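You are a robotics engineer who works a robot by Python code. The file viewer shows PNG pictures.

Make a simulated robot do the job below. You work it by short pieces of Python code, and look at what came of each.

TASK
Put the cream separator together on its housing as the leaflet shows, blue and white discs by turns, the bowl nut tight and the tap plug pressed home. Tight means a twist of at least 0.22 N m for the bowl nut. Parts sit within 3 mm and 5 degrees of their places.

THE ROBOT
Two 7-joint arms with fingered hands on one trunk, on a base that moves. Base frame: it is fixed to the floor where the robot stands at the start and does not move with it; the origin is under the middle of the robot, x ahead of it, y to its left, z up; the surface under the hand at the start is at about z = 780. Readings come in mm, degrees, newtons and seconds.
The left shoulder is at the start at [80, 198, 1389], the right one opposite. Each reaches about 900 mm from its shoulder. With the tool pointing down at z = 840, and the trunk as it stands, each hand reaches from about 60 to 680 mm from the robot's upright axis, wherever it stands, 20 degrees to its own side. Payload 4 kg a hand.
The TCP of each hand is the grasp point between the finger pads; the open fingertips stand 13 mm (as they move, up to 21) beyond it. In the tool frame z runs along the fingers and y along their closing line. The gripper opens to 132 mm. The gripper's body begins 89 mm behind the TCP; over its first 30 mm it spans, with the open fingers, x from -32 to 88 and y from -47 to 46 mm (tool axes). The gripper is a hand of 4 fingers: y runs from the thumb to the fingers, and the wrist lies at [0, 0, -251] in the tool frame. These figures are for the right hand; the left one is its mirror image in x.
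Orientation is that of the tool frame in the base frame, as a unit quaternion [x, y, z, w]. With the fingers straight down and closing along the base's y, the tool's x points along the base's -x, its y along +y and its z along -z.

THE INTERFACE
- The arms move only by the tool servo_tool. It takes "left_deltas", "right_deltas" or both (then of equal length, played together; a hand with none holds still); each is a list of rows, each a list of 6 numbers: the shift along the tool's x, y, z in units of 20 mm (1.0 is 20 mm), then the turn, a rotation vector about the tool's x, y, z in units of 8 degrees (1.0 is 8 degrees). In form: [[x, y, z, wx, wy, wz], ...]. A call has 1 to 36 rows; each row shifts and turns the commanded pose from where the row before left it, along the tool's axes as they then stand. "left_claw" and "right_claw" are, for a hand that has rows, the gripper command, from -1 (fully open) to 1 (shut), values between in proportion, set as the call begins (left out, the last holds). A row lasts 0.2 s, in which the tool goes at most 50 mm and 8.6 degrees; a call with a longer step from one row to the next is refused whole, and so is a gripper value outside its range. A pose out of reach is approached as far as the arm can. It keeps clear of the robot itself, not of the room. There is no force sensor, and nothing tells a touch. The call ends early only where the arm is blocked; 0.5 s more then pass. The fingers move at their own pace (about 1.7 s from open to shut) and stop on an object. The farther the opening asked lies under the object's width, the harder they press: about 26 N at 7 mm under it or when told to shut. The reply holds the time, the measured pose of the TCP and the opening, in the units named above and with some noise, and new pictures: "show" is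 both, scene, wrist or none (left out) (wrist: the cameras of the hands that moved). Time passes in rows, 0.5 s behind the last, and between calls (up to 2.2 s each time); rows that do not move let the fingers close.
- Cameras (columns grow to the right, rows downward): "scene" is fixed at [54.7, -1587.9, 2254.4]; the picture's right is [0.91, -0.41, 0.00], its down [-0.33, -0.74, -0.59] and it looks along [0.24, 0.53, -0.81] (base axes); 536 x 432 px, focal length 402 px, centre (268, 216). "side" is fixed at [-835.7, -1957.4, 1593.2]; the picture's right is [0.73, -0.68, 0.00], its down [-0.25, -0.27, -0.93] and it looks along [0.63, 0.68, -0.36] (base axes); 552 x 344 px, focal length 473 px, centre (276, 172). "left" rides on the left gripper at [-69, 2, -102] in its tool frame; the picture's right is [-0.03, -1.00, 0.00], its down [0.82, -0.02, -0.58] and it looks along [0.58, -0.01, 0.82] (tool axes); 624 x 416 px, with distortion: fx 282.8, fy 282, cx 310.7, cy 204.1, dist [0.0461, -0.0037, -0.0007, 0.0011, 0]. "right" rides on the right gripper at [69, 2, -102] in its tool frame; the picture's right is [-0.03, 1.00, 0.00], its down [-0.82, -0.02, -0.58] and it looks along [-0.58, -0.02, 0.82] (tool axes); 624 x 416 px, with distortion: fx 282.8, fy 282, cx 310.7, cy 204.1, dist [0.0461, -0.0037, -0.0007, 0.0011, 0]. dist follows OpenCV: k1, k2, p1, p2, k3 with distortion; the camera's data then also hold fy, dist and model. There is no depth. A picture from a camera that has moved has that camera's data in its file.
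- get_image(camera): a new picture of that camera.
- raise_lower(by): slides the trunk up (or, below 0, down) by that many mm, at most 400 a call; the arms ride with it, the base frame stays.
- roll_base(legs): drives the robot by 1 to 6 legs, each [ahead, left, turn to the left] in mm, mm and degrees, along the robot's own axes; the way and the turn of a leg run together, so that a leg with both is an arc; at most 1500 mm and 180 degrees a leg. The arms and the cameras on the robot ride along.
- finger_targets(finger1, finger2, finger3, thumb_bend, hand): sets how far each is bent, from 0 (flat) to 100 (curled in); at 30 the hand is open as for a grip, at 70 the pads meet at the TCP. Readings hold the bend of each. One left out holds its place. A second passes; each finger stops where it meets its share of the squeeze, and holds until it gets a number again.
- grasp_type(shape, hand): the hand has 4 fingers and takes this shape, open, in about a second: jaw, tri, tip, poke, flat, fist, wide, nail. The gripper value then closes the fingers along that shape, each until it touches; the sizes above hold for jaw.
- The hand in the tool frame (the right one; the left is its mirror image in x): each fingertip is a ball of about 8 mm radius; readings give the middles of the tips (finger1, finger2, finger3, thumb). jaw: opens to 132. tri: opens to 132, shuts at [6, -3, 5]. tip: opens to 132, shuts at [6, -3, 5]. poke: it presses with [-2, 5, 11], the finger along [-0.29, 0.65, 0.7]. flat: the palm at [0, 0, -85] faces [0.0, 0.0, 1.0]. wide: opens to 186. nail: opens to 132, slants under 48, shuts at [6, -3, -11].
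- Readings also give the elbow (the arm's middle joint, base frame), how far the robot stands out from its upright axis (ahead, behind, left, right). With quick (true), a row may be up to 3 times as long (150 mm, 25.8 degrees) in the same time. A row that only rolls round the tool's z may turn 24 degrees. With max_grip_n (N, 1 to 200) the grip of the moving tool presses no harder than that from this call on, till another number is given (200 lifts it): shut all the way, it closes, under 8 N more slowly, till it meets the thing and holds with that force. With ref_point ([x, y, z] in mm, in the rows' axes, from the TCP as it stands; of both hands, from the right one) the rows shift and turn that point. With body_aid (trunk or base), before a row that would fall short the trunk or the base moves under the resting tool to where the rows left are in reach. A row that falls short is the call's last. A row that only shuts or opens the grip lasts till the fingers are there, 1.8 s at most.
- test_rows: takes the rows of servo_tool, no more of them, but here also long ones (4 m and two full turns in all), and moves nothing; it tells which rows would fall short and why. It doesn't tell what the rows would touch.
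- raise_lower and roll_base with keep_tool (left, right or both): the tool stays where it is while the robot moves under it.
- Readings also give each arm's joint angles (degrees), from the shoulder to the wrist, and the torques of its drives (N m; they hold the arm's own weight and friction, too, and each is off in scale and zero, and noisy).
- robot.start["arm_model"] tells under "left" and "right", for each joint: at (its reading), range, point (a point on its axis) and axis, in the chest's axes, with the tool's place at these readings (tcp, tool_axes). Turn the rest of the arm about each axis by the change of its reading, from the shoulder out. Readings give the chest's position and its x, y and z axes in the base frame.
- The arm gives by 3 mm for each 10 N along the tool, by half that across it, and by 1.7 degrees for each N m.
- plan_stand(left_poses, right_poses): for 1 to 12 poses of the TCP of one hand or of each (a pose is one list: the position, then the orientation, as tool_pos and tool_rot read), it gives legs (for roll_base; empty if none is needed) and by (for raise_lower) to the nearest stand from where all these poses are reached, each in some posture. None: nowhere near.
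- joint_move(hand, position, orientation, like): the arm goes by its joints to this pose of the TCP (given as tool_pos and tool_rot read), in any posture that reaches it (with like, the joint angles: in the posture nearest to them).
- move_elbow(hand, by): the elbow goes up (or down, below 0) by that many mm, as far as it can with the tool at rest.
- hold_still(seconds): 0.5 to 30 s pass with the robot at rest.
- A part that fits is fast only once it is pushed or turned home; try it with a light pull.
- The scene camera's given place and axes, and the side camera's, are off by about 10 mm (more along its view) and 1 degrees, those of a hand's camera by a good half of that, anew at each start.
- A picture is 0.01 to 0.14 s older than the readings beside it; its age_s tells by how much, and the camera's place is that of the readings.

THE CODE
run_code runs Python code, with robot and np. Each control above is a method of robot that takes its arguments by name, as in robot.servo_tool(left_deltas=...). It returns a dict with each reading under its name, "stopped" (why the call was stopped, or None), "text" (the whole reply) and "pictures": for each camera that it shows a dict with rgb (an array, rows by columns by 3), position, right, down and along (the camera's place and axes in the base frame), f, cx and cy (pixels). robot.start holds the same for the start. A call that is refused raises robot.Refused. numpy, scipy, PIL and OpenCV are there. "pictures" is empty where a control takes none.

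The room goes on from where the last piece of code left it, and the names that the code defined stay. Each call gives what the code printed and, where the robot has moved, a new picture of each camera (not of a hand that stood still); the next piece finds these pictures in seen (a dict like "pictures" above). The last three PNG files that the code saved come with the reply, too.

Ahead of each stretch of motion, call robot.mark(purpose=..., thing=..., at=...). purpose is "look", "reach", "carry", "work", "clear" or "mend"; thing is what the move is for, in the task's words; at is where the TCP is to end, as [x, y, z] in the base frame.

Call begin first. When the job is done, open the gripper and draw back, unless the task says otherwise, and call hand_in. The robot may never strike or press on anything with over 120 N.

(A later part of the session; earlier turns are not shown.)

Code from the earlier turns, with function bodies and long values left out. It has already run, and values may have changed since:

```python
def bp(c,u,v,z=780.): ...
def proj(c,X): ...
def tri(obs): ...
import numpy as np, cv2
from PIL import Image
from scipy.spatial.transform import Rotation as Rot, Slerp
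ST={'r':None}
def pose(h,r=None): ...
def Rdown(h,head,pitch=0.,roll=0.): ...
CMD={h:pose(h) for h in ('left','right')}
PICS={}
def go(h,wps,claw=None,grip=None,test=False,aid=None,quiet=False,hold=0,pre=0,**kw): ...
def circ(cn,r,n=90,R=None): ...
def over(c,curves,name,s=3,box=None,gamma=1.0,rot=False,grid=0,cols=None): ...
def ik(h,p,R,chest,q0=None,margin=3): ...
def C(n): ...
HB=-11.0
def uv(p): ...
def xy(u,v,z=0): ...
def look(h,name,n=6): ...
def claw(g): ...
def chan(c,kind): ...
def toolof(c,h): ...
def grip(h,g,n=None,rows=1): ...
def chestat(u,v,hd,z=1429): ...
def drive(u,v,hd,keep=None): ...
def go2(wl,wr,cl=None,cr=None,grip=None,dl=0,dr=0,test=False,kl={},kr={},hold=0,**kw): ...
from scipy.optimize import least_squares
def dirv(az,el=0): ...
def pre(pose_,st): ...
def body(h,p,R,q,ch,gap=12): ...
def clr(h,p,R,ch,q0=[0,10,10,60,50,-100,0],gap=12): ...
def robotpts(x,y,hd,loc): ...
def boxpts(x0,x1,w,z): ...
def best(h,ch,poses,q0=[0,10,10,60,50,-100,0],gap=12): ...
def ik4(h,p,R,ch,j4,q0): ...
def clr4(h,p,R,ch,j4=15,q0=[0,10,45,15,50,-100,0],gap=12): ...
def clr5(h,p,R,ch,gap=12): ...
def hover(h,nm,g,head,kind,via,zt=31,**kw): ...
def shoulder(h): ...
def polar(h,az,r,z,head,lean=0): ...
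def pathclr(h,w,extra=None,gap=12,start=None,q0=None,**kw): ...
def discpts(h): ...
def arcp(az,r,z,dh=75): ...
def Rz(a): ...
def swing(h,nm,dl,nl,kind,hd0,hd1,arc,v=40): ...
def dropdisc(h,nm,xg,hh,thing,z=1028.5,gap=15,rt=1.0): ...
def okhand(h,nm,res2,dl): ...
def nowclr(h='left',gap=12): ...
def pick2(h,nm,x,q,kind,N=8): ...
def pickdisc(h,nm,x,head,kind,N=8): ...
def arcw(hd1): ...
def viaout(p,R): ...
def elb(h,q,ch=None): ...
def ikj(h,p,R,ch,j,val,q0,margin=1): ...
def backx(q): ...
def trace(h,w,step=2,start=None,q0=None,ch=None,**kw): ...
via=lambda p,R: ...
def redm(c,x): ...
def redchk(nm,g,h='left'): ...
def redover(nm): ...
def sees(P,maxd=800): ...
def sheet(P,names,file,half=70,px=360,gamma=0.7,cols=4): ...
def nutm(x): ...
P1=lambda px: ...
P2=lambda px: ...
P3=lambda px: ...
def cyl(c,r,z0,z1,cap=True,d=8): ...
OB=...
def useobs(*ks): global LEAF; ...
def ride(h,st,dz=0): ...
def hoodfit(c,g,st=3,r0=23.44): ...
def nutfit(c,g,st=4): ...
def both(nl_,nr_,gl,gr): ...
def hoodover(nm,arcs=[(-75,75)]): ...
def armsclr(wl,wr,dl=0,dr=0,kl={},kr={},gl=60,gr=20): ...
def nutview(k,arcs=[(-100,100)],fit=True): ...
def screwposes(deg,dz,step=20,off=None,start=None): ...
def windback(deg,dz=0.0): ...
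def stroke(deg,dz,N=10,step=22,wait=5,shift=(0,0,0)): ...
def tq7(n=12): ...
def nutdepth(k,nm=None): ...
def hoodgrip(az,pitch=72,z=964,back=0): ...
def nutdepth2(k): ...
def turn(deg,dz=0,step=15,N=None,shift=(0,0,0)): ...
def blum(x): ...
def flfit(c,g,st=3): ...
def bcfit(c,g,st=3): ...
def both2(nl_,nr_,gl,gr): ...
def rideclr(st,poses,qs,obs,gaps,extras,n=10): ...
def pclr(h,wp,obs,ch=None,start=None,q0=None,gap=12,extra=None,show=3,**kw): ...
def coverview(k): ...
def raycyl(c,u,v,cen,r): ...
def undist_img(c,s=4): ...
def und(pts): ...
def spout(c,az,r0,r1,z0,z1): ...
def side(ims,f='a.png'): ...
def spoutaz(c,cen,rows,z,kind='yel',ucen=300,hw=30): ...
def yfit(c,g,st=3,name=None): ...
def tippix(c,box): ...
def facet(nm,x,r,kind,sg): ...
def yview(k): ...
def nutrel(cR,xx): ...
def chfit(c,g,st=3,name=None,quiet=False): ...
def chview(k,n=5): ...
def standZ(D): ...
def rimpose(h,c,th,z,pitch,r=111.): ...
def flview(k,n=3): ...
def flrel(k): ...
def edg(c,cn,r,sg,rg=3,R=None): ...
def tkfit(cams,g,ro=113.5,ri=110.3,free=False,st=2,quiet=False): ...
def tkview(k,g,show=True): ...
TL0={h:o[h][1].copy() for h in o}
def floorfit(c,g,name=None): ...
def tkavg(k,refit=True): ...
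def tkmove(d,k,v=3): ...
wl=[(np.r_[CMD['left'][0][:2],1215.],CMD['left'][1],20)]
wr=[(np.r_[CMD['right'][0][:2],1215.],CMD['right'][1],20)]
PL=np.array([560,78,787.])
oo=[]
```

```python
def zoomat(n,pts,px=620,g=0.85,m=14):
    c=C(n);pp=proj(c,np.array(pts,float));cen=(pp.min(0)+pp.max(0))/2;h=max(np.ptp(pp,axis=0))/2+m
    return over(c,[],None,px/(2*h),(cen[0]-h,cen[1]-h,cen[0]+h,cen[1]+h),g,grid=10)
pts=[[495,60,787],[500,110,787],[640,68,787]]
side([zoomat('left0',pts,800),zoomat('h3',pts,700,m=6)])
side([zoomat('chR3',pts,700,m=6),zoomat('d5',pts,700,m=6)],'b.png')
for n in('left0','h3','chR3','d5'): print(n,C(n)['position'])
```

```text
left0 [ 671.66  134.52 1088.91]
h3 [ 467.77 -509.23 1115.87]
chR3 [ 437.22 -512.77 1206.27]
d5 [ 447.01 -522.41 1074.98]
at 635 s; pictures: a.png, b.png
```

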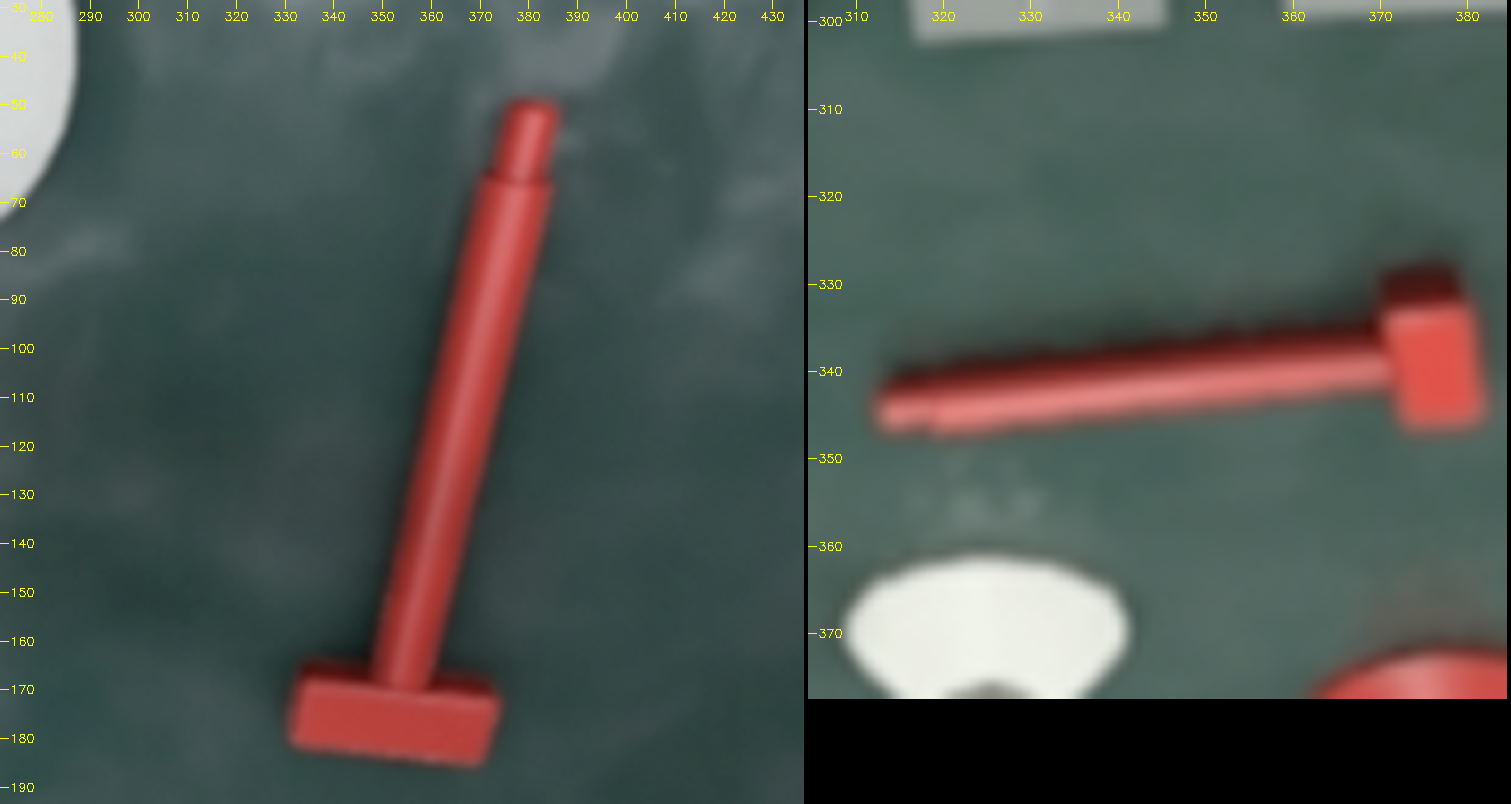

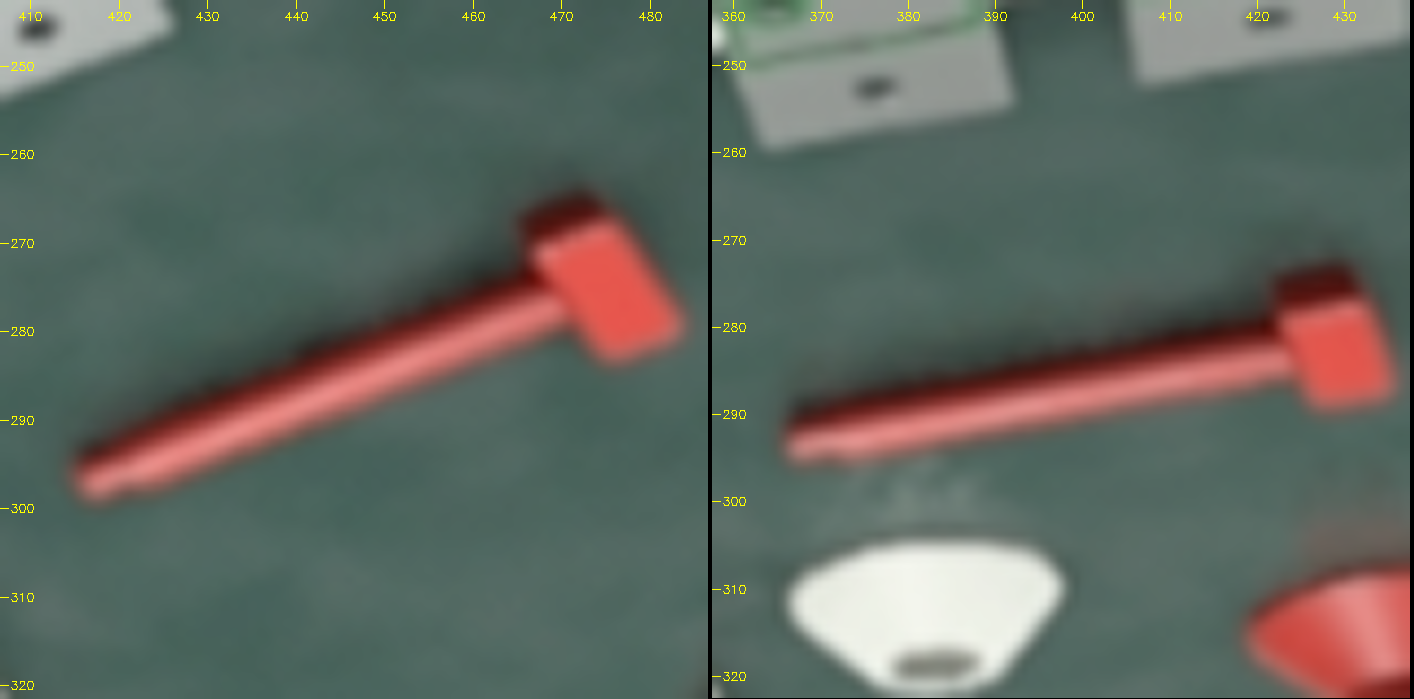

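```python
c=C('left0')
for z in (793,795):
    P=np.array([bp(c,u,v,z) for u,v in [(333.7,167.7),(374.5,171.4),(370.6,185.5),(330.8,181.4)]]);print(z,P.mean(0),[round(np.linalg.norm(P[i]-P[(i+1)%4]),1) for i in range(4)],np.degrees(np.arctan2(*(P[0]+P[3]-P[1]-P[2])[1::-1])))
tip=bp(c,380.8,49,787);sh=bp(c,377.5,65.4,787);print(tip,sh,np.linalg.norm(tip-sh),np.linalg.norm((tip-P.mean(0))[:2]),np.degrees(np.arctan2(*(tip-P.mean(0))[1::-1])))
red=chan(c,'red')
for v in (54,58,61,70,80,100,140):
    l=red[v,335:400];w=np.clip((l-l.min())/(np.percentile(l,93)-l.min())*2-0.5,0,1);u0=335+(w*np.arange(65)).sum()/w.sum();W=w.sum()
    a,b=bp(c,u0-W/2,v,787),bp(c,u0+W/2,v,787);print(v,round(W,1),round(abs((a-b)@dirv(82.5)),1),(a+b)/2)
c2=C('h3')
# corners in h3: top face near-edge and bench edge
def zp(x,y): return 320+(x-943)/8.75,310+(y-109)/8.72
print(tri([(c,333.7,167.7),(c2,*zp(1398,430))]),tri([(c,374.5,171.4),(c2,*zp(1384,312))]),tri([(c,370.6,185.5),(c2,*zp(1474,303))]),tri([(c,330.8,181.4),(c2,*zp(1488,425))]),sep='\n')
print(bp(c2,*zp(1380,270),780),bp(c2,*zp(1460,263),780))
print(tri([(c,380.8,49),(c2,*zp(873,405))]))
```

```text
793 [502.66  79.69 793.  ] [np.float64(48.6), np.float64(19.7), np.float64(49.2), np.float64(18.9)] 85.7569780359829
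795 [503.8   80.06 795.  ] [np.float64(48.3), np.float64(19.6), np.float64(48.9), np.float64(18.8)] 85.75697803598281
[635.97  69.45 787.  ] [622.32  69.99 787.  ] 13.66043632682107 132.5928270482256 -4.591441726993658
54 11.2 10.4 [631.91  69.07 787.  ]
58 11.3 10.5 [628.6   69.36 787.  ]
61 11.2 10.5 [626.07  69.49 787.  ]
70 15.0 14.2 [618.32  70.06 787.  ]
80 15.0 14.6 [609.36  70.76 787.  ]
100 14.3 14.5 [590.27  72.31 787.  ]
140 13.2 14.6 [546.72  75.85 787.  ]
(array([514.42, 102.84, 792.32]), [array([ 0.2, -0.7]), array([0.4, 0.2])])
(array([509.5 ,  53.88, 790.54]), [array([ 0.1, -0.1]), array([0.1, 0. ])])
(array([489.2 ,  55.39, 790.49]), [array([-0.1,  0.2]), array([-0.1, -0. ])])
(array([494.15, 105.08, 792.23]), [array([-0.1,  0.3]), array([-0.2, -0.1])])
[508.78  54.24 780.  ] [490.22  56.37 780.  ]
(array([636.95,  68.79, 785.6 ]), [array([ 0.6, -1.4]), array([0.6, 0. ])])
at 635 s; pictures: none, as the robot has not moved
```

```python
HC=np.array([502.3,79.6,787.5]);SAZ=-4.5
PIN=np.array([-18.,0,4.5])
PP=40
RP=Rdown('left',SAZ,PP)
def ppose(hc,R): return np.asarray(hc,float)-R.apply(PIN),R
SL=RP.inv().apply(dirv(SAZ));print('stem in tool',SL)
def Rup(az,pitch): return Rdown('left',az,pitch)*Rot.from_euler('z',180,degrees=True)
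RU=Rup(-10.3,90-PP);print(RU.apply(SL),RU.apply([0,1,0]))
BOSS=np.array([482.2,-464.8,1090.3])
def chxy(x,y,th,z=1429):
    U=uv(np.array([x,y,0.]));return chestat(U[0],U[1],th-HB,z)
for (x,y,th) in [(-119,-350,-4),(-80,-330,-4),(-60,-300,-4),(-80,-330,-15),(-40,-330,-4),(-100,-280,-10)]:
    ch=chxy(x,y,th);o=[]
    q=np.array([30,20,20,45,20,-60,-20.])
    for z in (788,860): q,ep,er=ik('left',*ppose([HC[0],HC[1],z],RP),ch,q);o.append('%s %.1f b%.0f'%(np.round(q),ep+er,backx(q)))
    q=np.array([-40,0,70,70,40,-120,140.])
    for z in (1335,1210): q,ep,er=ik('left',*ppose([BOSS[0],BOSS[1],z],RU),ch,q);o.append('%s %.1f'%(np.round(q),ep+er))
    print((x,y,th),*o,sep='\n   ')
```

```text
stem in tool [ 0.77 -0.    0.64]
[ 0. -0. -1.] [ 0.18  0.98 -0.  ]
(-119, -350, -4)
   [  37.   28.   -0.   39.   50.  -46. -140.] 0.0 b57
   [  37.   17.    8.   59.   46.  -64. -121.] 0.0 b34
   [ -37.   10.   67.   68.   18. -121.  149.] 0.0
   [ -37.   -4.   60.   73.    8. -101.  145.] 0.0
(-80, -330, -4)
   [  38.   14.    6.   53.   48.  -52. -133.] 0.0 b26
   [  38.    6.   13.   69.   47.  -68. -119.] 0.0 b9
   [ -43.    6.   70.   69.   16. -125.  154.] 0.0
   [ -43.   -8.   63.   74.    5. -104.  151.] 0.0
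(-60, -300, -4)
   [  36.    5.    9.   61.   46.  -54. -129.] 0.0 b8
   [  36.   -1.   16.   75.   45.  -68. -116.] 0.0 b-8
   [ -48.    8.   70.   66.   13. -125.  158.] 0.0
   [ -48.   -6.   63.   72.    3. -106.  155.] 0.0
(-80, -330, -15)
   [  54.   10.    7.   57.   51.  -57. -137.] 0.0 b14
   [  54.    3.   14.   72.   50.  -72. -122.] 0.0 b2
   [ -34.   -3.   76.   75.   17. -130.  157.] 0.0
   [ -34.  -17.   65.   82.    6. -108.  153.] 0.0
(-40, -330, -4)
   [  41.    6.    9.   61.   50.  -57. -134.] 0.0 b7
   [  41.   -1.   15.   75.   49.  -71. -120.] 0.0 b-7
   [ -48.   -1.   75.   72.   15. -129.  158.] 0.0
   [ -48.  -15.   67.   78.    4. -107.  155.] 0.0
(-100, -280, -10)
   [  39.    8.    8.   58.   44.  -51. -127.] 0.0 b14
   [  39.    1.   15.   72.   43.  -66. -114.] 0.0 b-2
   [ -41.   12.   66.   63.   12. -122.  156.] 0.0
   [ -41.   -1.   60.   68.    2. -103.  154.] 0.0
at 635 s; pictures: none, as the robot has not moved
```

```python
STX=(-95,-335,-4);U=uv(np.array([STX[0],STX[1],0.]));stP=(U[0],U[1],STX[2]-HB);chP=chxy(*STX)
OB['tanktop']=np.vstack([cyl(BOSS,113.8,1127,1184.7,cap=False)]+[circ([BOSS[0],BOSS[1],1078+49*t],68+46*t,60) for t in np.linspace(0,1,8)])
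OB['bench']=np.array([xy(u,v,780) for u in range(355,700,10) for v in range(-100,320,10)])
OBS=['bluec','ycov','chcov','tanktop','leaf']
print('right kept',ik('right',*CMD['right'],chP,ST['r']['right_joint angles']))
L0=ride('left',stP)
wp1=[(np.array([505,10,1060.]),Rdown('left',-4.5,29)),ppose(HC+[-8,0,62],RP)]
q=pclr('left',wp1,OBS,ch=chP,start=L0,gap=70,show=3,blend=60)
q=pclr('left',[ppose(HC,RP)],['bench'],ch=chP,start=wp1[-1],q0=q,gap=70,show=3)
def Rroll(az,pitch,roll): return Rdown('left',az,pitch)*Rot.from_euler('z',-roll,degrees=True)
plug=np.array([PIN+SL*t for t in range(0,135,10)])
wp2=[ppose([503,65,880],RP),ppose([525,-50,1030],Rroll(-6,43,55)),ppose([520,-180,1215],Rroll(-8,46,115)),ppose([498,-305,1338],Rroll(-10,49,166)),ppose([BOSS[0],BOSS[1],1336],RU),(*ppose([BOSS[0],BOSS[1],1238],RU),25)]
q=pclr('left',wp2,OBS,ch=chP,start=ppose(HC+[0,0,25],RP),q0=q,gap=49,show=2,extra=plug,blend=35)
```

```text
right kept (array([   0.72,    3.39,   90.47,   31.61,   56.95, -143.07,  -34.31]), np.float64(0.0011888765899418798), np.float64(0.0))
0 [ 516.  -91. 1207.] [  11.    8.   79.   41.   63. -148.  -40.] clr 198(9) back 28 
3 [ 510.  -31. 1121.] [  20.   -5.   68.   58.   51. -124.  -64.] clr 247(9) back -13 
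6 [ 505.   27. 1012.] [ 30. -11.  57.  60.  44. -94. -91.] clr 245(9) back -31 
9 [505.  67. 897.] [  36.   -5.   42.   49.   44.  -67. -117.] clr 194(9) back -16 
11 [505.  79. 865.] [  38.   -1.   36.   44.   47.  -60. -126.] clr 179(9) back -7 
left rows 12 min clr 179 at 11
0 [506.  79. 856.] [  38.    1.   34.   43.   47.  -58. -128.] clr 51(9) back -3 
3 [513.  79. 803.] [  37.   12.   21.   35.   50.  -47. -139.] clr -2(9) back 23 
left rows 4 min clr -2 at 3
0 [513.  76. 838.] [  37.    6.   27.   42.   47.  -55. -130.] clr 73(10) back 8 
2 [515.  55. 905.] [  35.   -3.   34.   58.   45.  -68. -110.] clr 103(10) back -11 
4 [521.  25. 952.] [ 31.  -7.  38.  66.  44. -75. -84.] clr 121(10) back -22 
6 [526.  -5. 996.] [ 27. -10.  42.  73.  44. -80. -59.] clr 139(10) back -29 
8 [ 529.  -36. 1040.] [ 23. -12.  45.  78.  43. -86. -35.] clr 159(10) back -33 
10 [ 526.  -70. 1087.] [ 19. -13.  49.  84.  43. -94. -10.] clr 185(10) back -36 
12 [ 522. -105. 1134.] [  14.  -14.   52.   89.   44. -102.   16.] clr 169(8) back -35 
14 [ 517. -140. 1182.] [   9.  -12.   55.   93.   45. -111.   41.] clr 154(8) back -27 
16 [ 510. -178. 1225.] [   3.  -10.   58.   95.   46. -119.   67.] clr 132(9) back -15 
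18 [ 501. -222. 1263.] [  -5.   -7.   61.   95.   45. -127.   92.] clr 107(9)  
20 [ 491. -266. 1300.] [ -12.   -5.   67.   91.   43. -132.  115.] clr 103(9)  
22 [ 481. -332. 1327.] [ -24.   -2.   71.   84.   35. -132.  136.] clr 41(10)  
24 [ 472. -421. 1326.] [ -36.    5.   67.   76.   23. -128.  148.] clr 70(10)  
26 [ 467. -462. 1287.] [ -41.    5.   63.   74.   14. -119.  151.] clr 102(9)  
28 [ 467. -462. 1238.] [ -41.   -1.   60.   76.   10. -111.  150.] clr 62(9)  
29 [ 467. -462. 1227.] [ -41.   -2.   59.   76.    9. -109.  149.] clr 52(9)  
left rows 30 min clr 29 at 23
at 635 s; pictures: none, as the robot has not moved
```

```python
robot.mark(purpose='reach',thing='tap plug',at=[513,79,803])
r=drive(*stP,keep='right')
for hh in CMD: CMD[hh]=pose(hh)
if not r['stopped']:
    wr=[(np.array([490,-640,1220.]),Rdown('right',-4,15),10)]
    pclr('left',wp1,OBS,gap=70,show=0,blend=60);pclr('right',wr,OBS,gap=36,show=0)
    if go2(wp1,wr,test=True,kl=dict(blend=60)):
        r=go2(wp1,wr,cl=claw(72),kl=dict(blend=60))
        c=look('left','pl1',4);over(c,[],'a.png',4,(200,0,420,220),0.85,grid=20)
```

```text
leg [5.702001236225176, 265.824274902968, -0.10000000000000009]
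t 640.6 stopped None base [-99.3, -331.8, -4.1]
 left pos [ 517.  -93. 1215.] z-axis [0.257, -0.017, -0.966] gap 37.4 bend [59.0, 59.0, 59.0, 59.0] J [10.2, 8.2, 81.8, 38.5, 64.8, -150.3, -36.6]
   tq [-0.4, 12.94, 11.01, 5.93, 0.26, 0.3, 0.01]
 right pos [ 477.8 -571.9 1217.1] z-axis [0.261, -0.017, -0.965] gap 36.8 bend [59.0, 59.0, 59.0, 58.0] J [0.7, 2.3, 94.1, 28.6, 55.5, -141.7, -35.3]
   tq [-0.39, 12.56, 10.42, 6.97, -0.14, 0.02, -0.04]
wanted [ -95. -335.] -4.0
left rows 11 min clr 179 at 10
right rows 8 min clr 15 at 3
11 every row is in reach
left fingertips at the last pose, as now bent (base frame): [[493.0, 55.0, 849.0], [520.0, 53.0, 872.0], [524.0, 105.0, 872.0], [497.0, 107.0, 849.0]]
right fingertips at the last pose, as now bent (base frame): [[475.0, -613.0, 1209.0], [510.0, -616.0, 1218.0], [506.0, -668.0, 1218.0], [471.0, -665.0, 1209.0]]
rows 11 [array([3.14, 0.45, 1.18]), array([ 0.5, -1.4, -1.7])]
t 643.9 stopped None base [-99.3, -332.0, -4.1]
 left pos [508.3  79.2 865.7] z-axis [0.641, -0.049, -0.766] gap 71.0 bend [49.0, 48.0, 48.0, 48.0] J [37.5, -1.5, 33.2, 53.1, 46.4, -64.3, -120.9]
   tq [-0.71, 10.17, 10.55, 6.89, 0.55, 0.65, 0.05]
 right pos [ 490.5 -641.4 1218.3] z-axis [0.261, -0.015, -0.965] gap 36.8 bend [59.0, 59.0, 59.0, 58.0] J [9.0, 11.8, 87.6, 26.3, 59.2, -143.6, -41.0]
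   tq [-0.65, 14.07, 10.66, 6.73, 0.02, 0.01, -0.12]
at 644 s; pictures: scene, right, left, side, a.png
```

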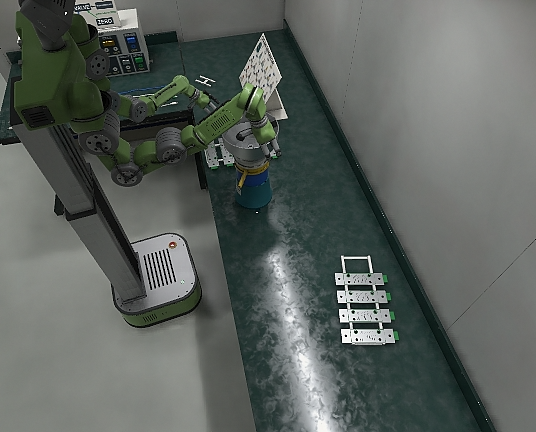

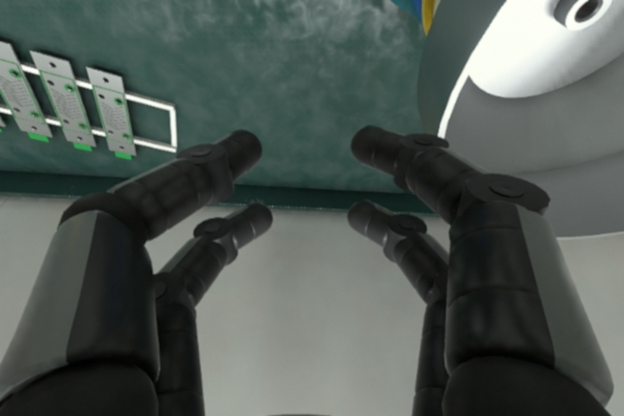

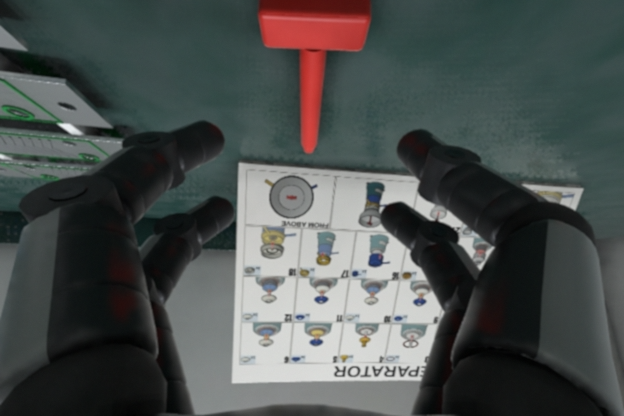

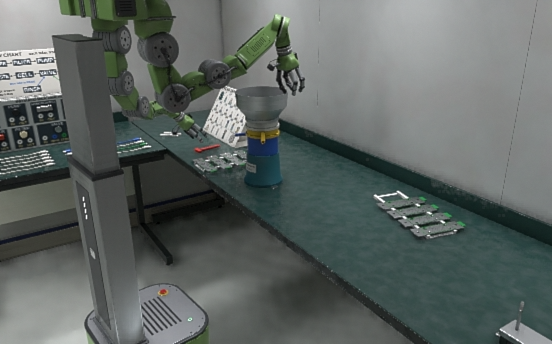

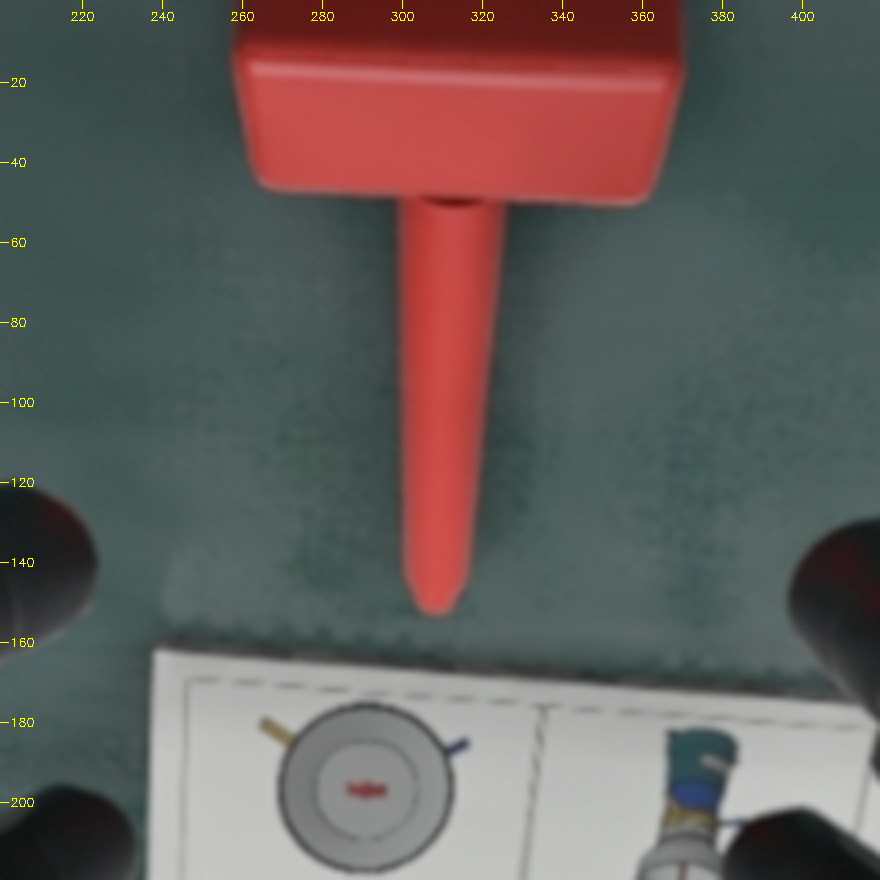

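```python
from scipy.spatial import ConvexHull
import skimage
```

```text
Traceback (most recent call last):
  File "code313", line 2, in <module>
    import skimage
ModuleNotFoundError: No module named 'skimage'
at 644 s; pictures: none, as the robot has not moved
```

```python
from scipy.spatial import ConvexHull
_s=np.random.default_rng(0).normal(size=(120,3));_s/=np.linalg.norm(_s,axis=1)[:,None]
def plugparts(sh):
    # local: x along the stem (handle centre -> tip), y along the handle, z normal. sh: half sizes a,b,c, fillet, stem r, shoulder, pin r, tip
    a,b,c_,f,rs,ls,rp,lt=sh
    box=np.vstack([np.array([sx*(a-f),sy*(b-f),sz*(c_-f)])+f*_s[(_s[:,0]*sx>-.15)&(_s[:,1]*sy>-.15)&(_s[:,2]*sz>-.15)] for sx in(-1,1) for sy in(-1,1) for sz in(-1,1)])
    t=np.linspace(0,2*np.pi,40,endpoint=False);ring=lambda x,r:np.c_[np.full(40,x),r*np.cos(t),r*np.sin(t)]
    return [box,np.vstack([ring(a,rs),ring(ls,rs)]),np.vstack([ring(ls,rp),ring(lt-1,rp),ring(lt,rp-1)])]
def redcont(c,box,th=None,up=4):
    im=np.asarray(c['rgb'],np.float32)[box[1]:box[3],box[0]:box[2]];m=(im[...,0]-im[...,1])/(im.sum(2)/3+25)
    m=cv2.resize(m,None,fx=up,fy=up,interpolation=cv2.INTER_CUBIC);th=th or 0.33
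    cs,_=cv2.findContours((m>th).astype(np.uint8),cv2.RETR_EXTERNAL,cv2.CHAIN_APPROX_NONE)
    P=np.vstack([k[:,0] for k in cs if len(k)>40]).astype(float);H,W=m.shape;P=P[(P[:,0]>3)&(P[:,1]>3)&(P[:,0]<W-4)&(P[:,1]<H-4)][::3]
    return (P+.5)/up-.5+box[:2]
def plugres(c,P,p,R,sh):
    D=[]
    for X in plugparts(sh):
        e=ConvexHull(proj(c,p+R.apply(X))).equations;D.append((P@e[:,:2].T+e[:,2]).max(1))
    return np.min(D,axis=0)
def plugover(c,p,R,sh,P=None,s=4,box=None,f=None,g=0.85):
    U_=[proj(c,p+R.apply(X)) for X in plugparts(sh)]
    if box is None: A=np.vstack(U_);box=(A[:,0].min()-25,A[:,1].min()-25,A[:,0].max()+25,A[:,1].max()+25)
    box=[int(max(0,box[0])),int(max(0,box[1])),int(min(624,box[2])),int(min(416,box[3]))]
    im=over(c,[],None,s,box,g,grid=20)
    for u in U_: cv2.polylines(im,[np.round((u[ConvexHull(u).vertices]-box[:2]+.5)*s-.5).astype(np.int32)],True,(0,255,0),1)
    if P is not None:
        for u in P: cv2.circle(im,tuple(int(v) for v in np.round((u-box[:2]+.5)*s-.5)),1,(0,200,255),-1)
    if f: Image.fromarray(im).save(f)
    return im
obs=[(C('pl1'),redcont(C('pl1'),[245,0,385,158])),(C('left0'),redcont(C('left0'),[320,40,395,195])),(C('h3'),redcont(C('h3'),[306,322,388,353]))]
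def PR(x): return x[:3],Rot.from_euler('ZYX',x[3:6],degrees=True)
x0=np.r_[503,79.6,787.2,-4.5,0,0, 9.8,24.5,6.5,1.5,7.25,119.5,5.25,133.5, np.zeros(6),np.zeros(3)]
sig=np.r_[5,5,1.5,3,1,5, 1,1,2,1,.5,3,.5,3, np.full(6,1.5),np.full(3,.4)]
def f(x):
    p,R=PR(x);o=[]
    for i,(c,P) in enumerate(obs): o.append(plugres(c,P,p+(x[11+3*i:14+3*i] if i else 0),R,x[6:14])-x[20+i])
    return np.concatenate(o+[(x-x0)/sig*1.0])
so=least_squares(f,x0,loss='cauchy',f_scale=1.5,diff_step=None,x_scale=sig);so=least_squares(f,so.x,loss='cauchy',f_scale=0.4,x_scale=sig);x=so.x;print(x)
SH=x[6:14].copy();PP0,PR0=PR(x)
side([plugover(c,PP0+(x[11+3*i:14+3*i] if i else 0),PR0,SH,P,s=(4,4,6)[i]) for i,(c,P) in enumerate(obs)])
```

```text
[500.58  79.68 786.88  -4.48   0.3   -0.05  10.15  25.21   7.46   4.33   7.3  121.29   5.04 134.69  -0.06  -0.74  -2.33   0.83  -0.43  -0.42  -0.09   0.48
   0.  ]
at 644 s; pictures: a.png
```

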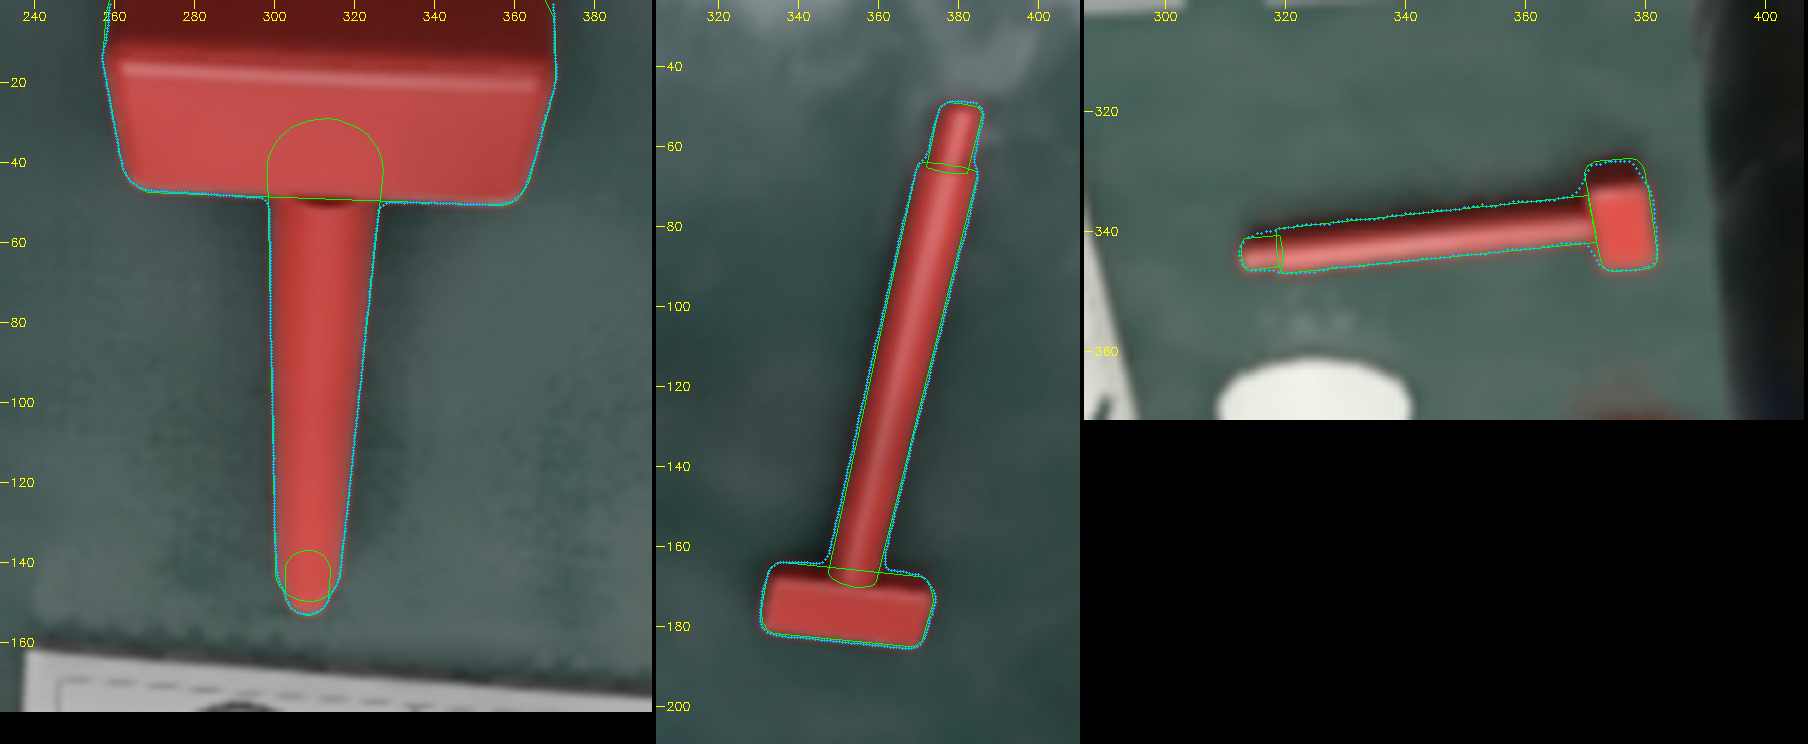

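```python
def plugfit(nm,h,p0,R0,box=None,sp=3,sr=(3,6,3),f='a.png',s=4,show=True,extra=()):
    c=C(nm)
    if box is None:
        A=np.vstack([proj(c,p0+R0.apply(X)) for X in plugparts(SH)]);box=[int(max(0,A[:,0].min()-22)),int(max(0,A[:,1].min()-22)),int(min(624,A[:,0].max()+22)),int(min(416,A[:,1].max()+22))]
    P=redcont(c,box);sig=np.r_[[sp]*3,sr];x=np.zeros(6)
    mk=lambda x:(p0+x[:3],R0*Rot.from_rotvec(np.radians(x[3:])))
    for fs in (4,1.2,0.4):
        x=least_squares(lambda x:np.r_[plugres(c,P,*mk(x),SH),x/sig],x,loss='cauchy',f_scale=fs,x_scale=sig).x
    p,R=mk(x);T=toolof(PICS[nm],h);rs=plugres(c,P,p,R,SH)
    pl_,Rl=T[1].inv().apply(p-T[0]),T[1].inv()*R
    print('plug',p,'stem',np.round(R.apply([1,0,0]),3).tolist(),'in tool',pl_,np.round(Rl.apply([1,0,0]),3).tolist(),'angle %.1f'%np.degrees(np.arctan2(*Rl.apply([1,0,0])[[0,2]])),'handle',np.round(Rl.apply([0,1,0]),3).tolist(),'inl %d/%d'%((np.abs(rs)<0.7).sum(),len(rs)))
    if show: plugover(c,p,R,SH,P,s=s,f=f)
    return p,R,pl_,Rl,T
T=toolof(PICS['pl1'],'left')
want=np.array([PP0[0]+1.5,PP0[1]-0.1,788.8])-RP.apply(PIN)
d=want-T[0];print(d,T[0],pose('left')[0])
p,R=CMD['left']
r=go('left',[(p+d+[-2,0,22],R,20),(p+d,R,9)],claw=claw(64),blend=8)
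print(r['left_fingertips'])
look('left','pl2',4);pf=plugfit('pl2','left',PP0,PR0,sr=(1,1,1))
```

```text
[  5.59  -0.98 -62.39] [507.35  79.71 866.2 ] [508.3  79.2 865.7]
rows 5 err [2.04 0.74 2.27] [-0.22 -0.27  0.03]
t 645.3 stopped None base [-99.3, -332.0, -4.1]
 left pos [512.8  78.5 804.4] z-axis [0.644, -0.053, -0.763] gap 63.8 bend [51.0, 51.0, 51.0, 50.0] J [37.3, 8.7, 21.5, 41.4, 48.5, -50.7, -134.0]
   tq [-0.55, 9.01, 7.68, 4.39, 0.15, 0.25, -0.14]
[[-17.3, 39.8, 4.5], [18.0, 39.6, 4.7], [17.4, -40.4, 5.1], [-18.8, -39.5, 4.4]]
plug [500.93  79.89 785.6 ] stem [0.997, -0.074, 0.001] in tool [-20.59   0.09   7.88] [0.765, -0.004, 0.644] angle 49.9 handle [0.005, -1.0, -0.012] inl 370/647
at 645 s; pictures: scene, left, side, a.png
```

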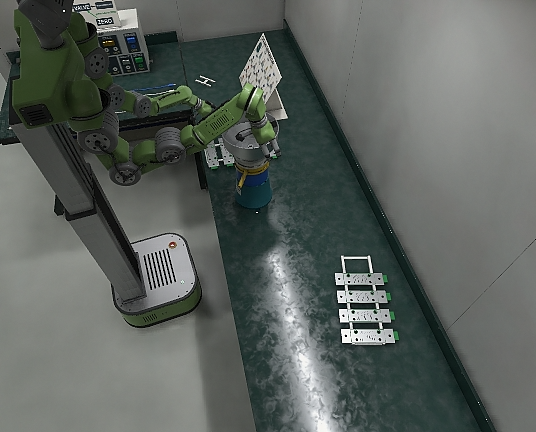

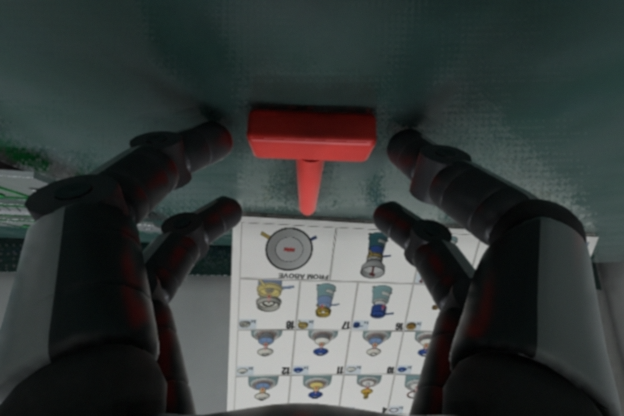

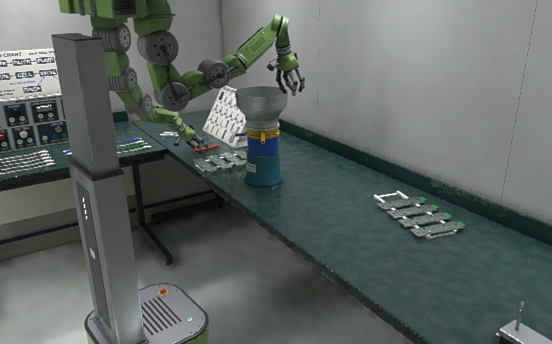

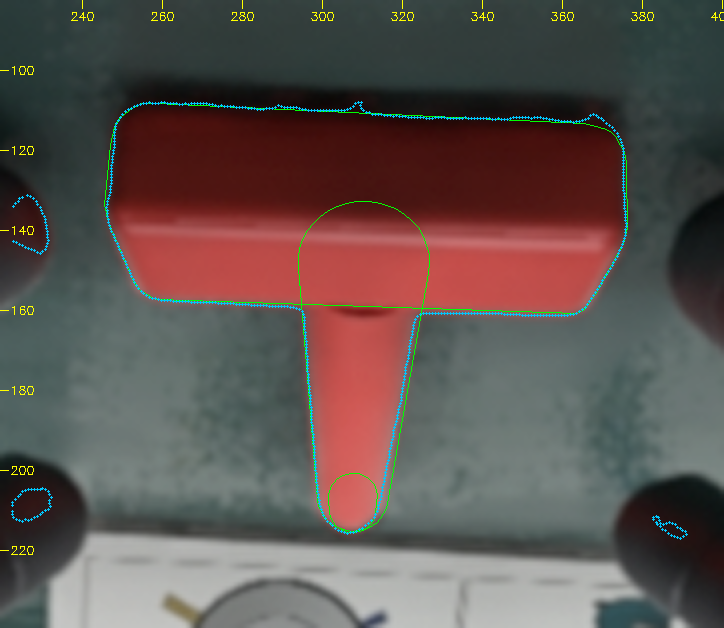

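```python
r=grip('left',38,14,rows=5)
look('left','pl3',4);pf=plugfit('pl3','left',pf[0],pf[1],sr=(1,1,1),box=[240,95,385,225])
```

```text
t 647.0 stopped None base [-99.3, -332.0, -4.1]
 left pos [513.8  78.3 805.7] z-axis [0.645, -0.05, -0.763] gap 38.7 bend [55.0, 63.0, 63.0, 58.0] J [37.2, 8.7, 21.6, 41.4, 48.4, -50.7, -133.8]
   tq [-0.12, 7.86, 7.78, 4.42, 0.05, 0.03, -0.03]
   tips [[-18.0, 33.0, 4.6], [18.3, 20.2, 4.2], [18.1, -20.4, 4.1], [-17.6, -27.8, 4.6]]
plug [500.03  78.04 788.96] stem [0.998, -0.063, -0.007] in tool [-21.52   2.59   5.5 ] [0.76, -0.013, 0.65] angle 49.4 handle [-0.001, -1.0, -0.019] inl 332/769
at 647 s; pictures: scene, left, side, a.png
```

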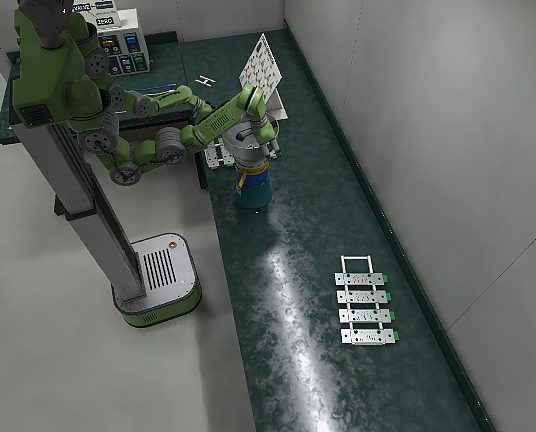

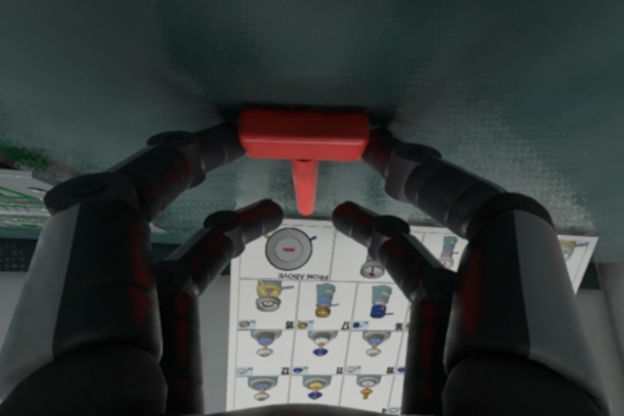

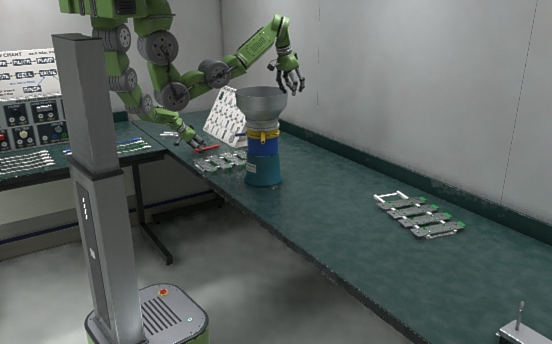

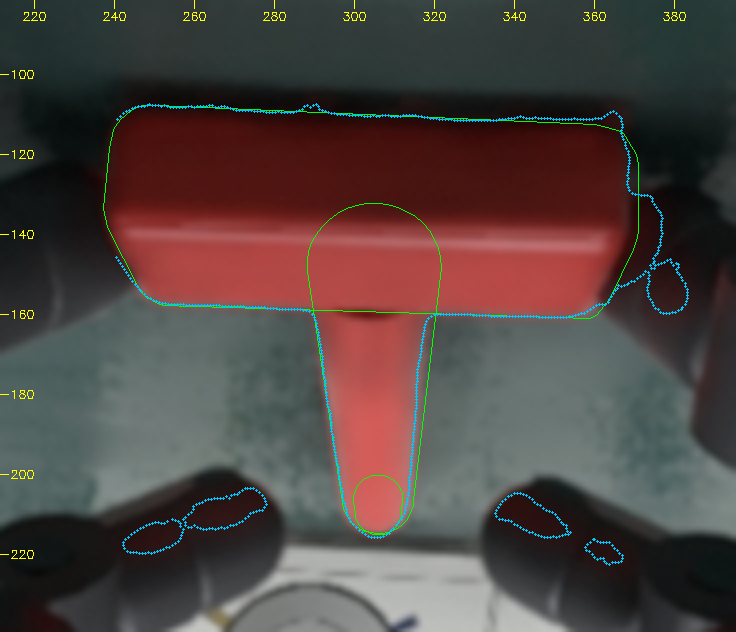

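```python
robot.mark(purpose='carry',thing='tap plug',at=[467,-462,1200])
p,R=CMD['left']
r=go('left',[(p+[0,-2,36],R,10)])
print(r['left_fingertips'])
c=look('left','pl4',4);over(c,[],'a.png',4,(200,40,420,260),0.85,grid=20)
sd=look('side','sd25',4);over(sd,[],'b.png',12,(175,115,235,165),1.0,grid=10);
```

```text
rows 4 err [ 1.14  1.94 -0.93] [-0.06 -0.02 -0.03]
t 648.5 stopped None base [-99.3, -332.0, -4.1]
 left pos [511.9  77.7 837.2] z-axis [0.641, -0.052, -0.766] gap 39.0 bend [54.0, 62.0, 62.0, 58.0] J [37.0, 3.2, 28.4, 45.3, 46.6, -55.7, -128.1]
   tq [-0.4, 11.43, 10.08, 6.77, 0.74, 0.69, -0.04]
[[-18.0, 34.1, 4.8], [18.3, 22.2, 3.6], [18.3, -22.0, 4.6], [-17.6, -27.8, 4.6]]
at 648 s; pictures: scene, left, side, a.png, b.png
```

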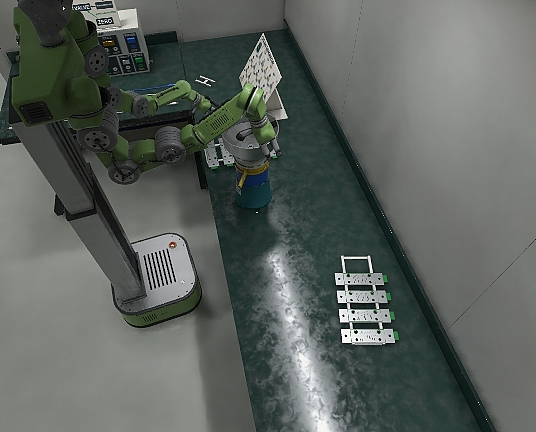

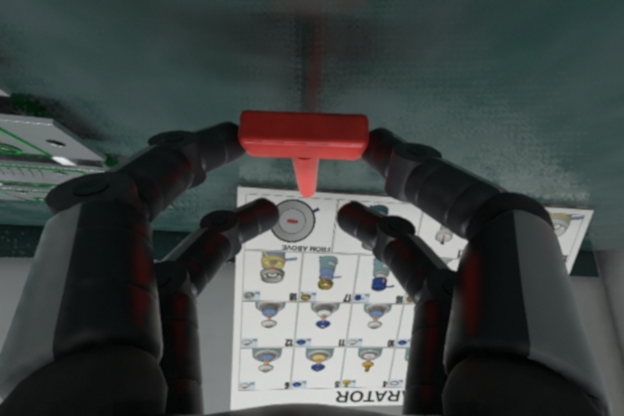

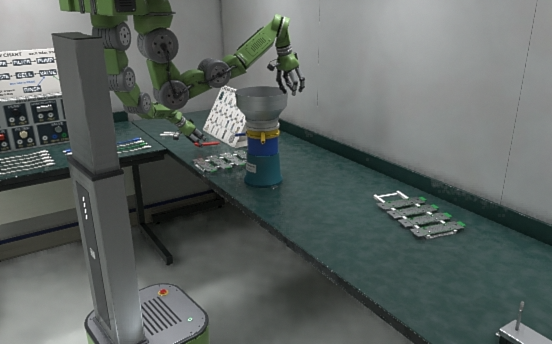

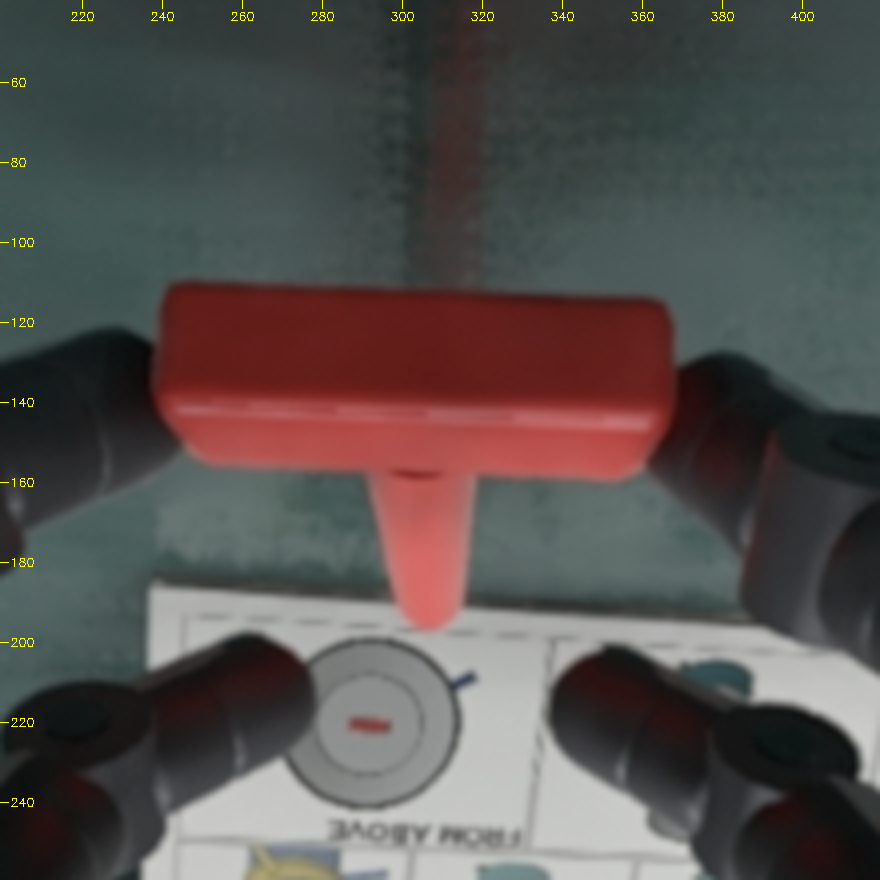

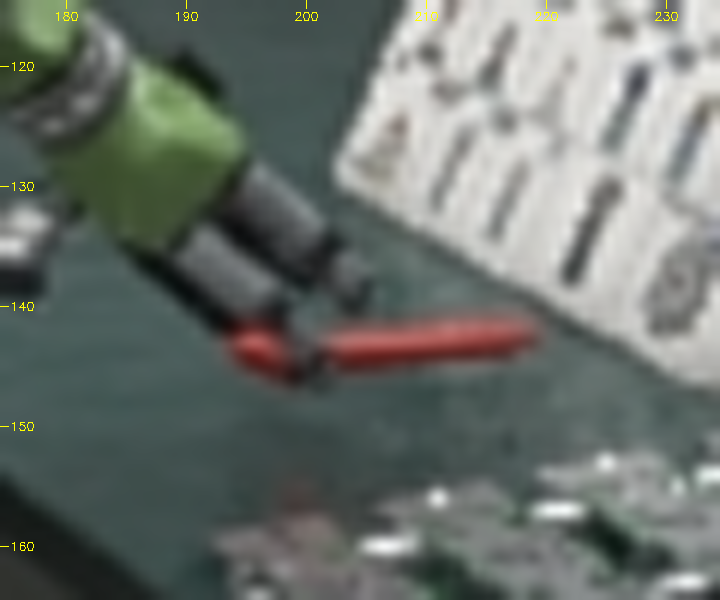

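```python
RU=Rup(-10.3,42)
wp2=[ppose([503,62,885],RP),ppose([525,-50,1030],Rroll(-6,41,55)),ppose([520,-180,1215],Rroll(-8,43,115)),ppose([498,-305,1340],Rroll(-10,44,166)),ppose([BOSS[0],BOSS[1],1340],RU),(*ppose([BOSS[0],BOSS[1],1252],RU),25)]
q=pclr('left',wp2,OBS,gap=49,show=0,extra=plug,blend=35)
print(armsclr(wp2,[CMD['right']],gl=49,gr=37,kl=dict(blend=35)).min())
if go2(wp2,[CMD['right']],test=True,kl=dict(blend=35)):
    r=go('left',wp2,blend=35);print(r['left_fingertips'])
    cL=look('left','pl5',4);cR=look('right','plR5',4)
    side([over(cL,[circ(BOSS,12,30)],None,4,(200,40,420,260),0.85,grid=20),over(cR,[circ(BOSS,12,30)],None,4,(440,0,624,220),0.85,grid=20)])
```

```text
left rows 29 min clr 29 at 22
58.0
29 every row is in reach
left fingertips at the last pose, as now bent (base frame): [[489.0, -430.0, 1251.0], [459.0, -437.0, 1228.0], [452.0, -480.0, 1228.0], [478.0, -491.0, 1251.0]]
right fingertips at the last pose, as now bent (base frame): [[475.0, -613.0, 1209.0], [510.0, -616.0, 1218.0], [506.0, -668.0, 1218.0], [471.0, -665.0, 1209.0]]
rows 29 err [1.82 0.87 1.  ] [ 0.18  0.09 -0.08]
t 655.4 stopped None base [-99.3, -332.0, -4.1]
 left pos [ 467.9 -461.  1244.3] z-axis [0.657, -0.118, -0.745] gap 38.1 bend [54.0, 62.0, 62.0, 58.0] J [-40.0, -1.9, 85.5, 47.6, 16.4, -115.3, 153.0]
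   tq [-0.8, 12.19, 11.75, 5.97, -0.03, 0.4, 0.06]
[[-18.9, 34.0, 5.7], [18.3, 22.2, 3.6], [18.3, -22.0, 4.6], [-18.5, -28.5, 5.6]]
at 655 s; pictures: scene, left, side, a.png
```

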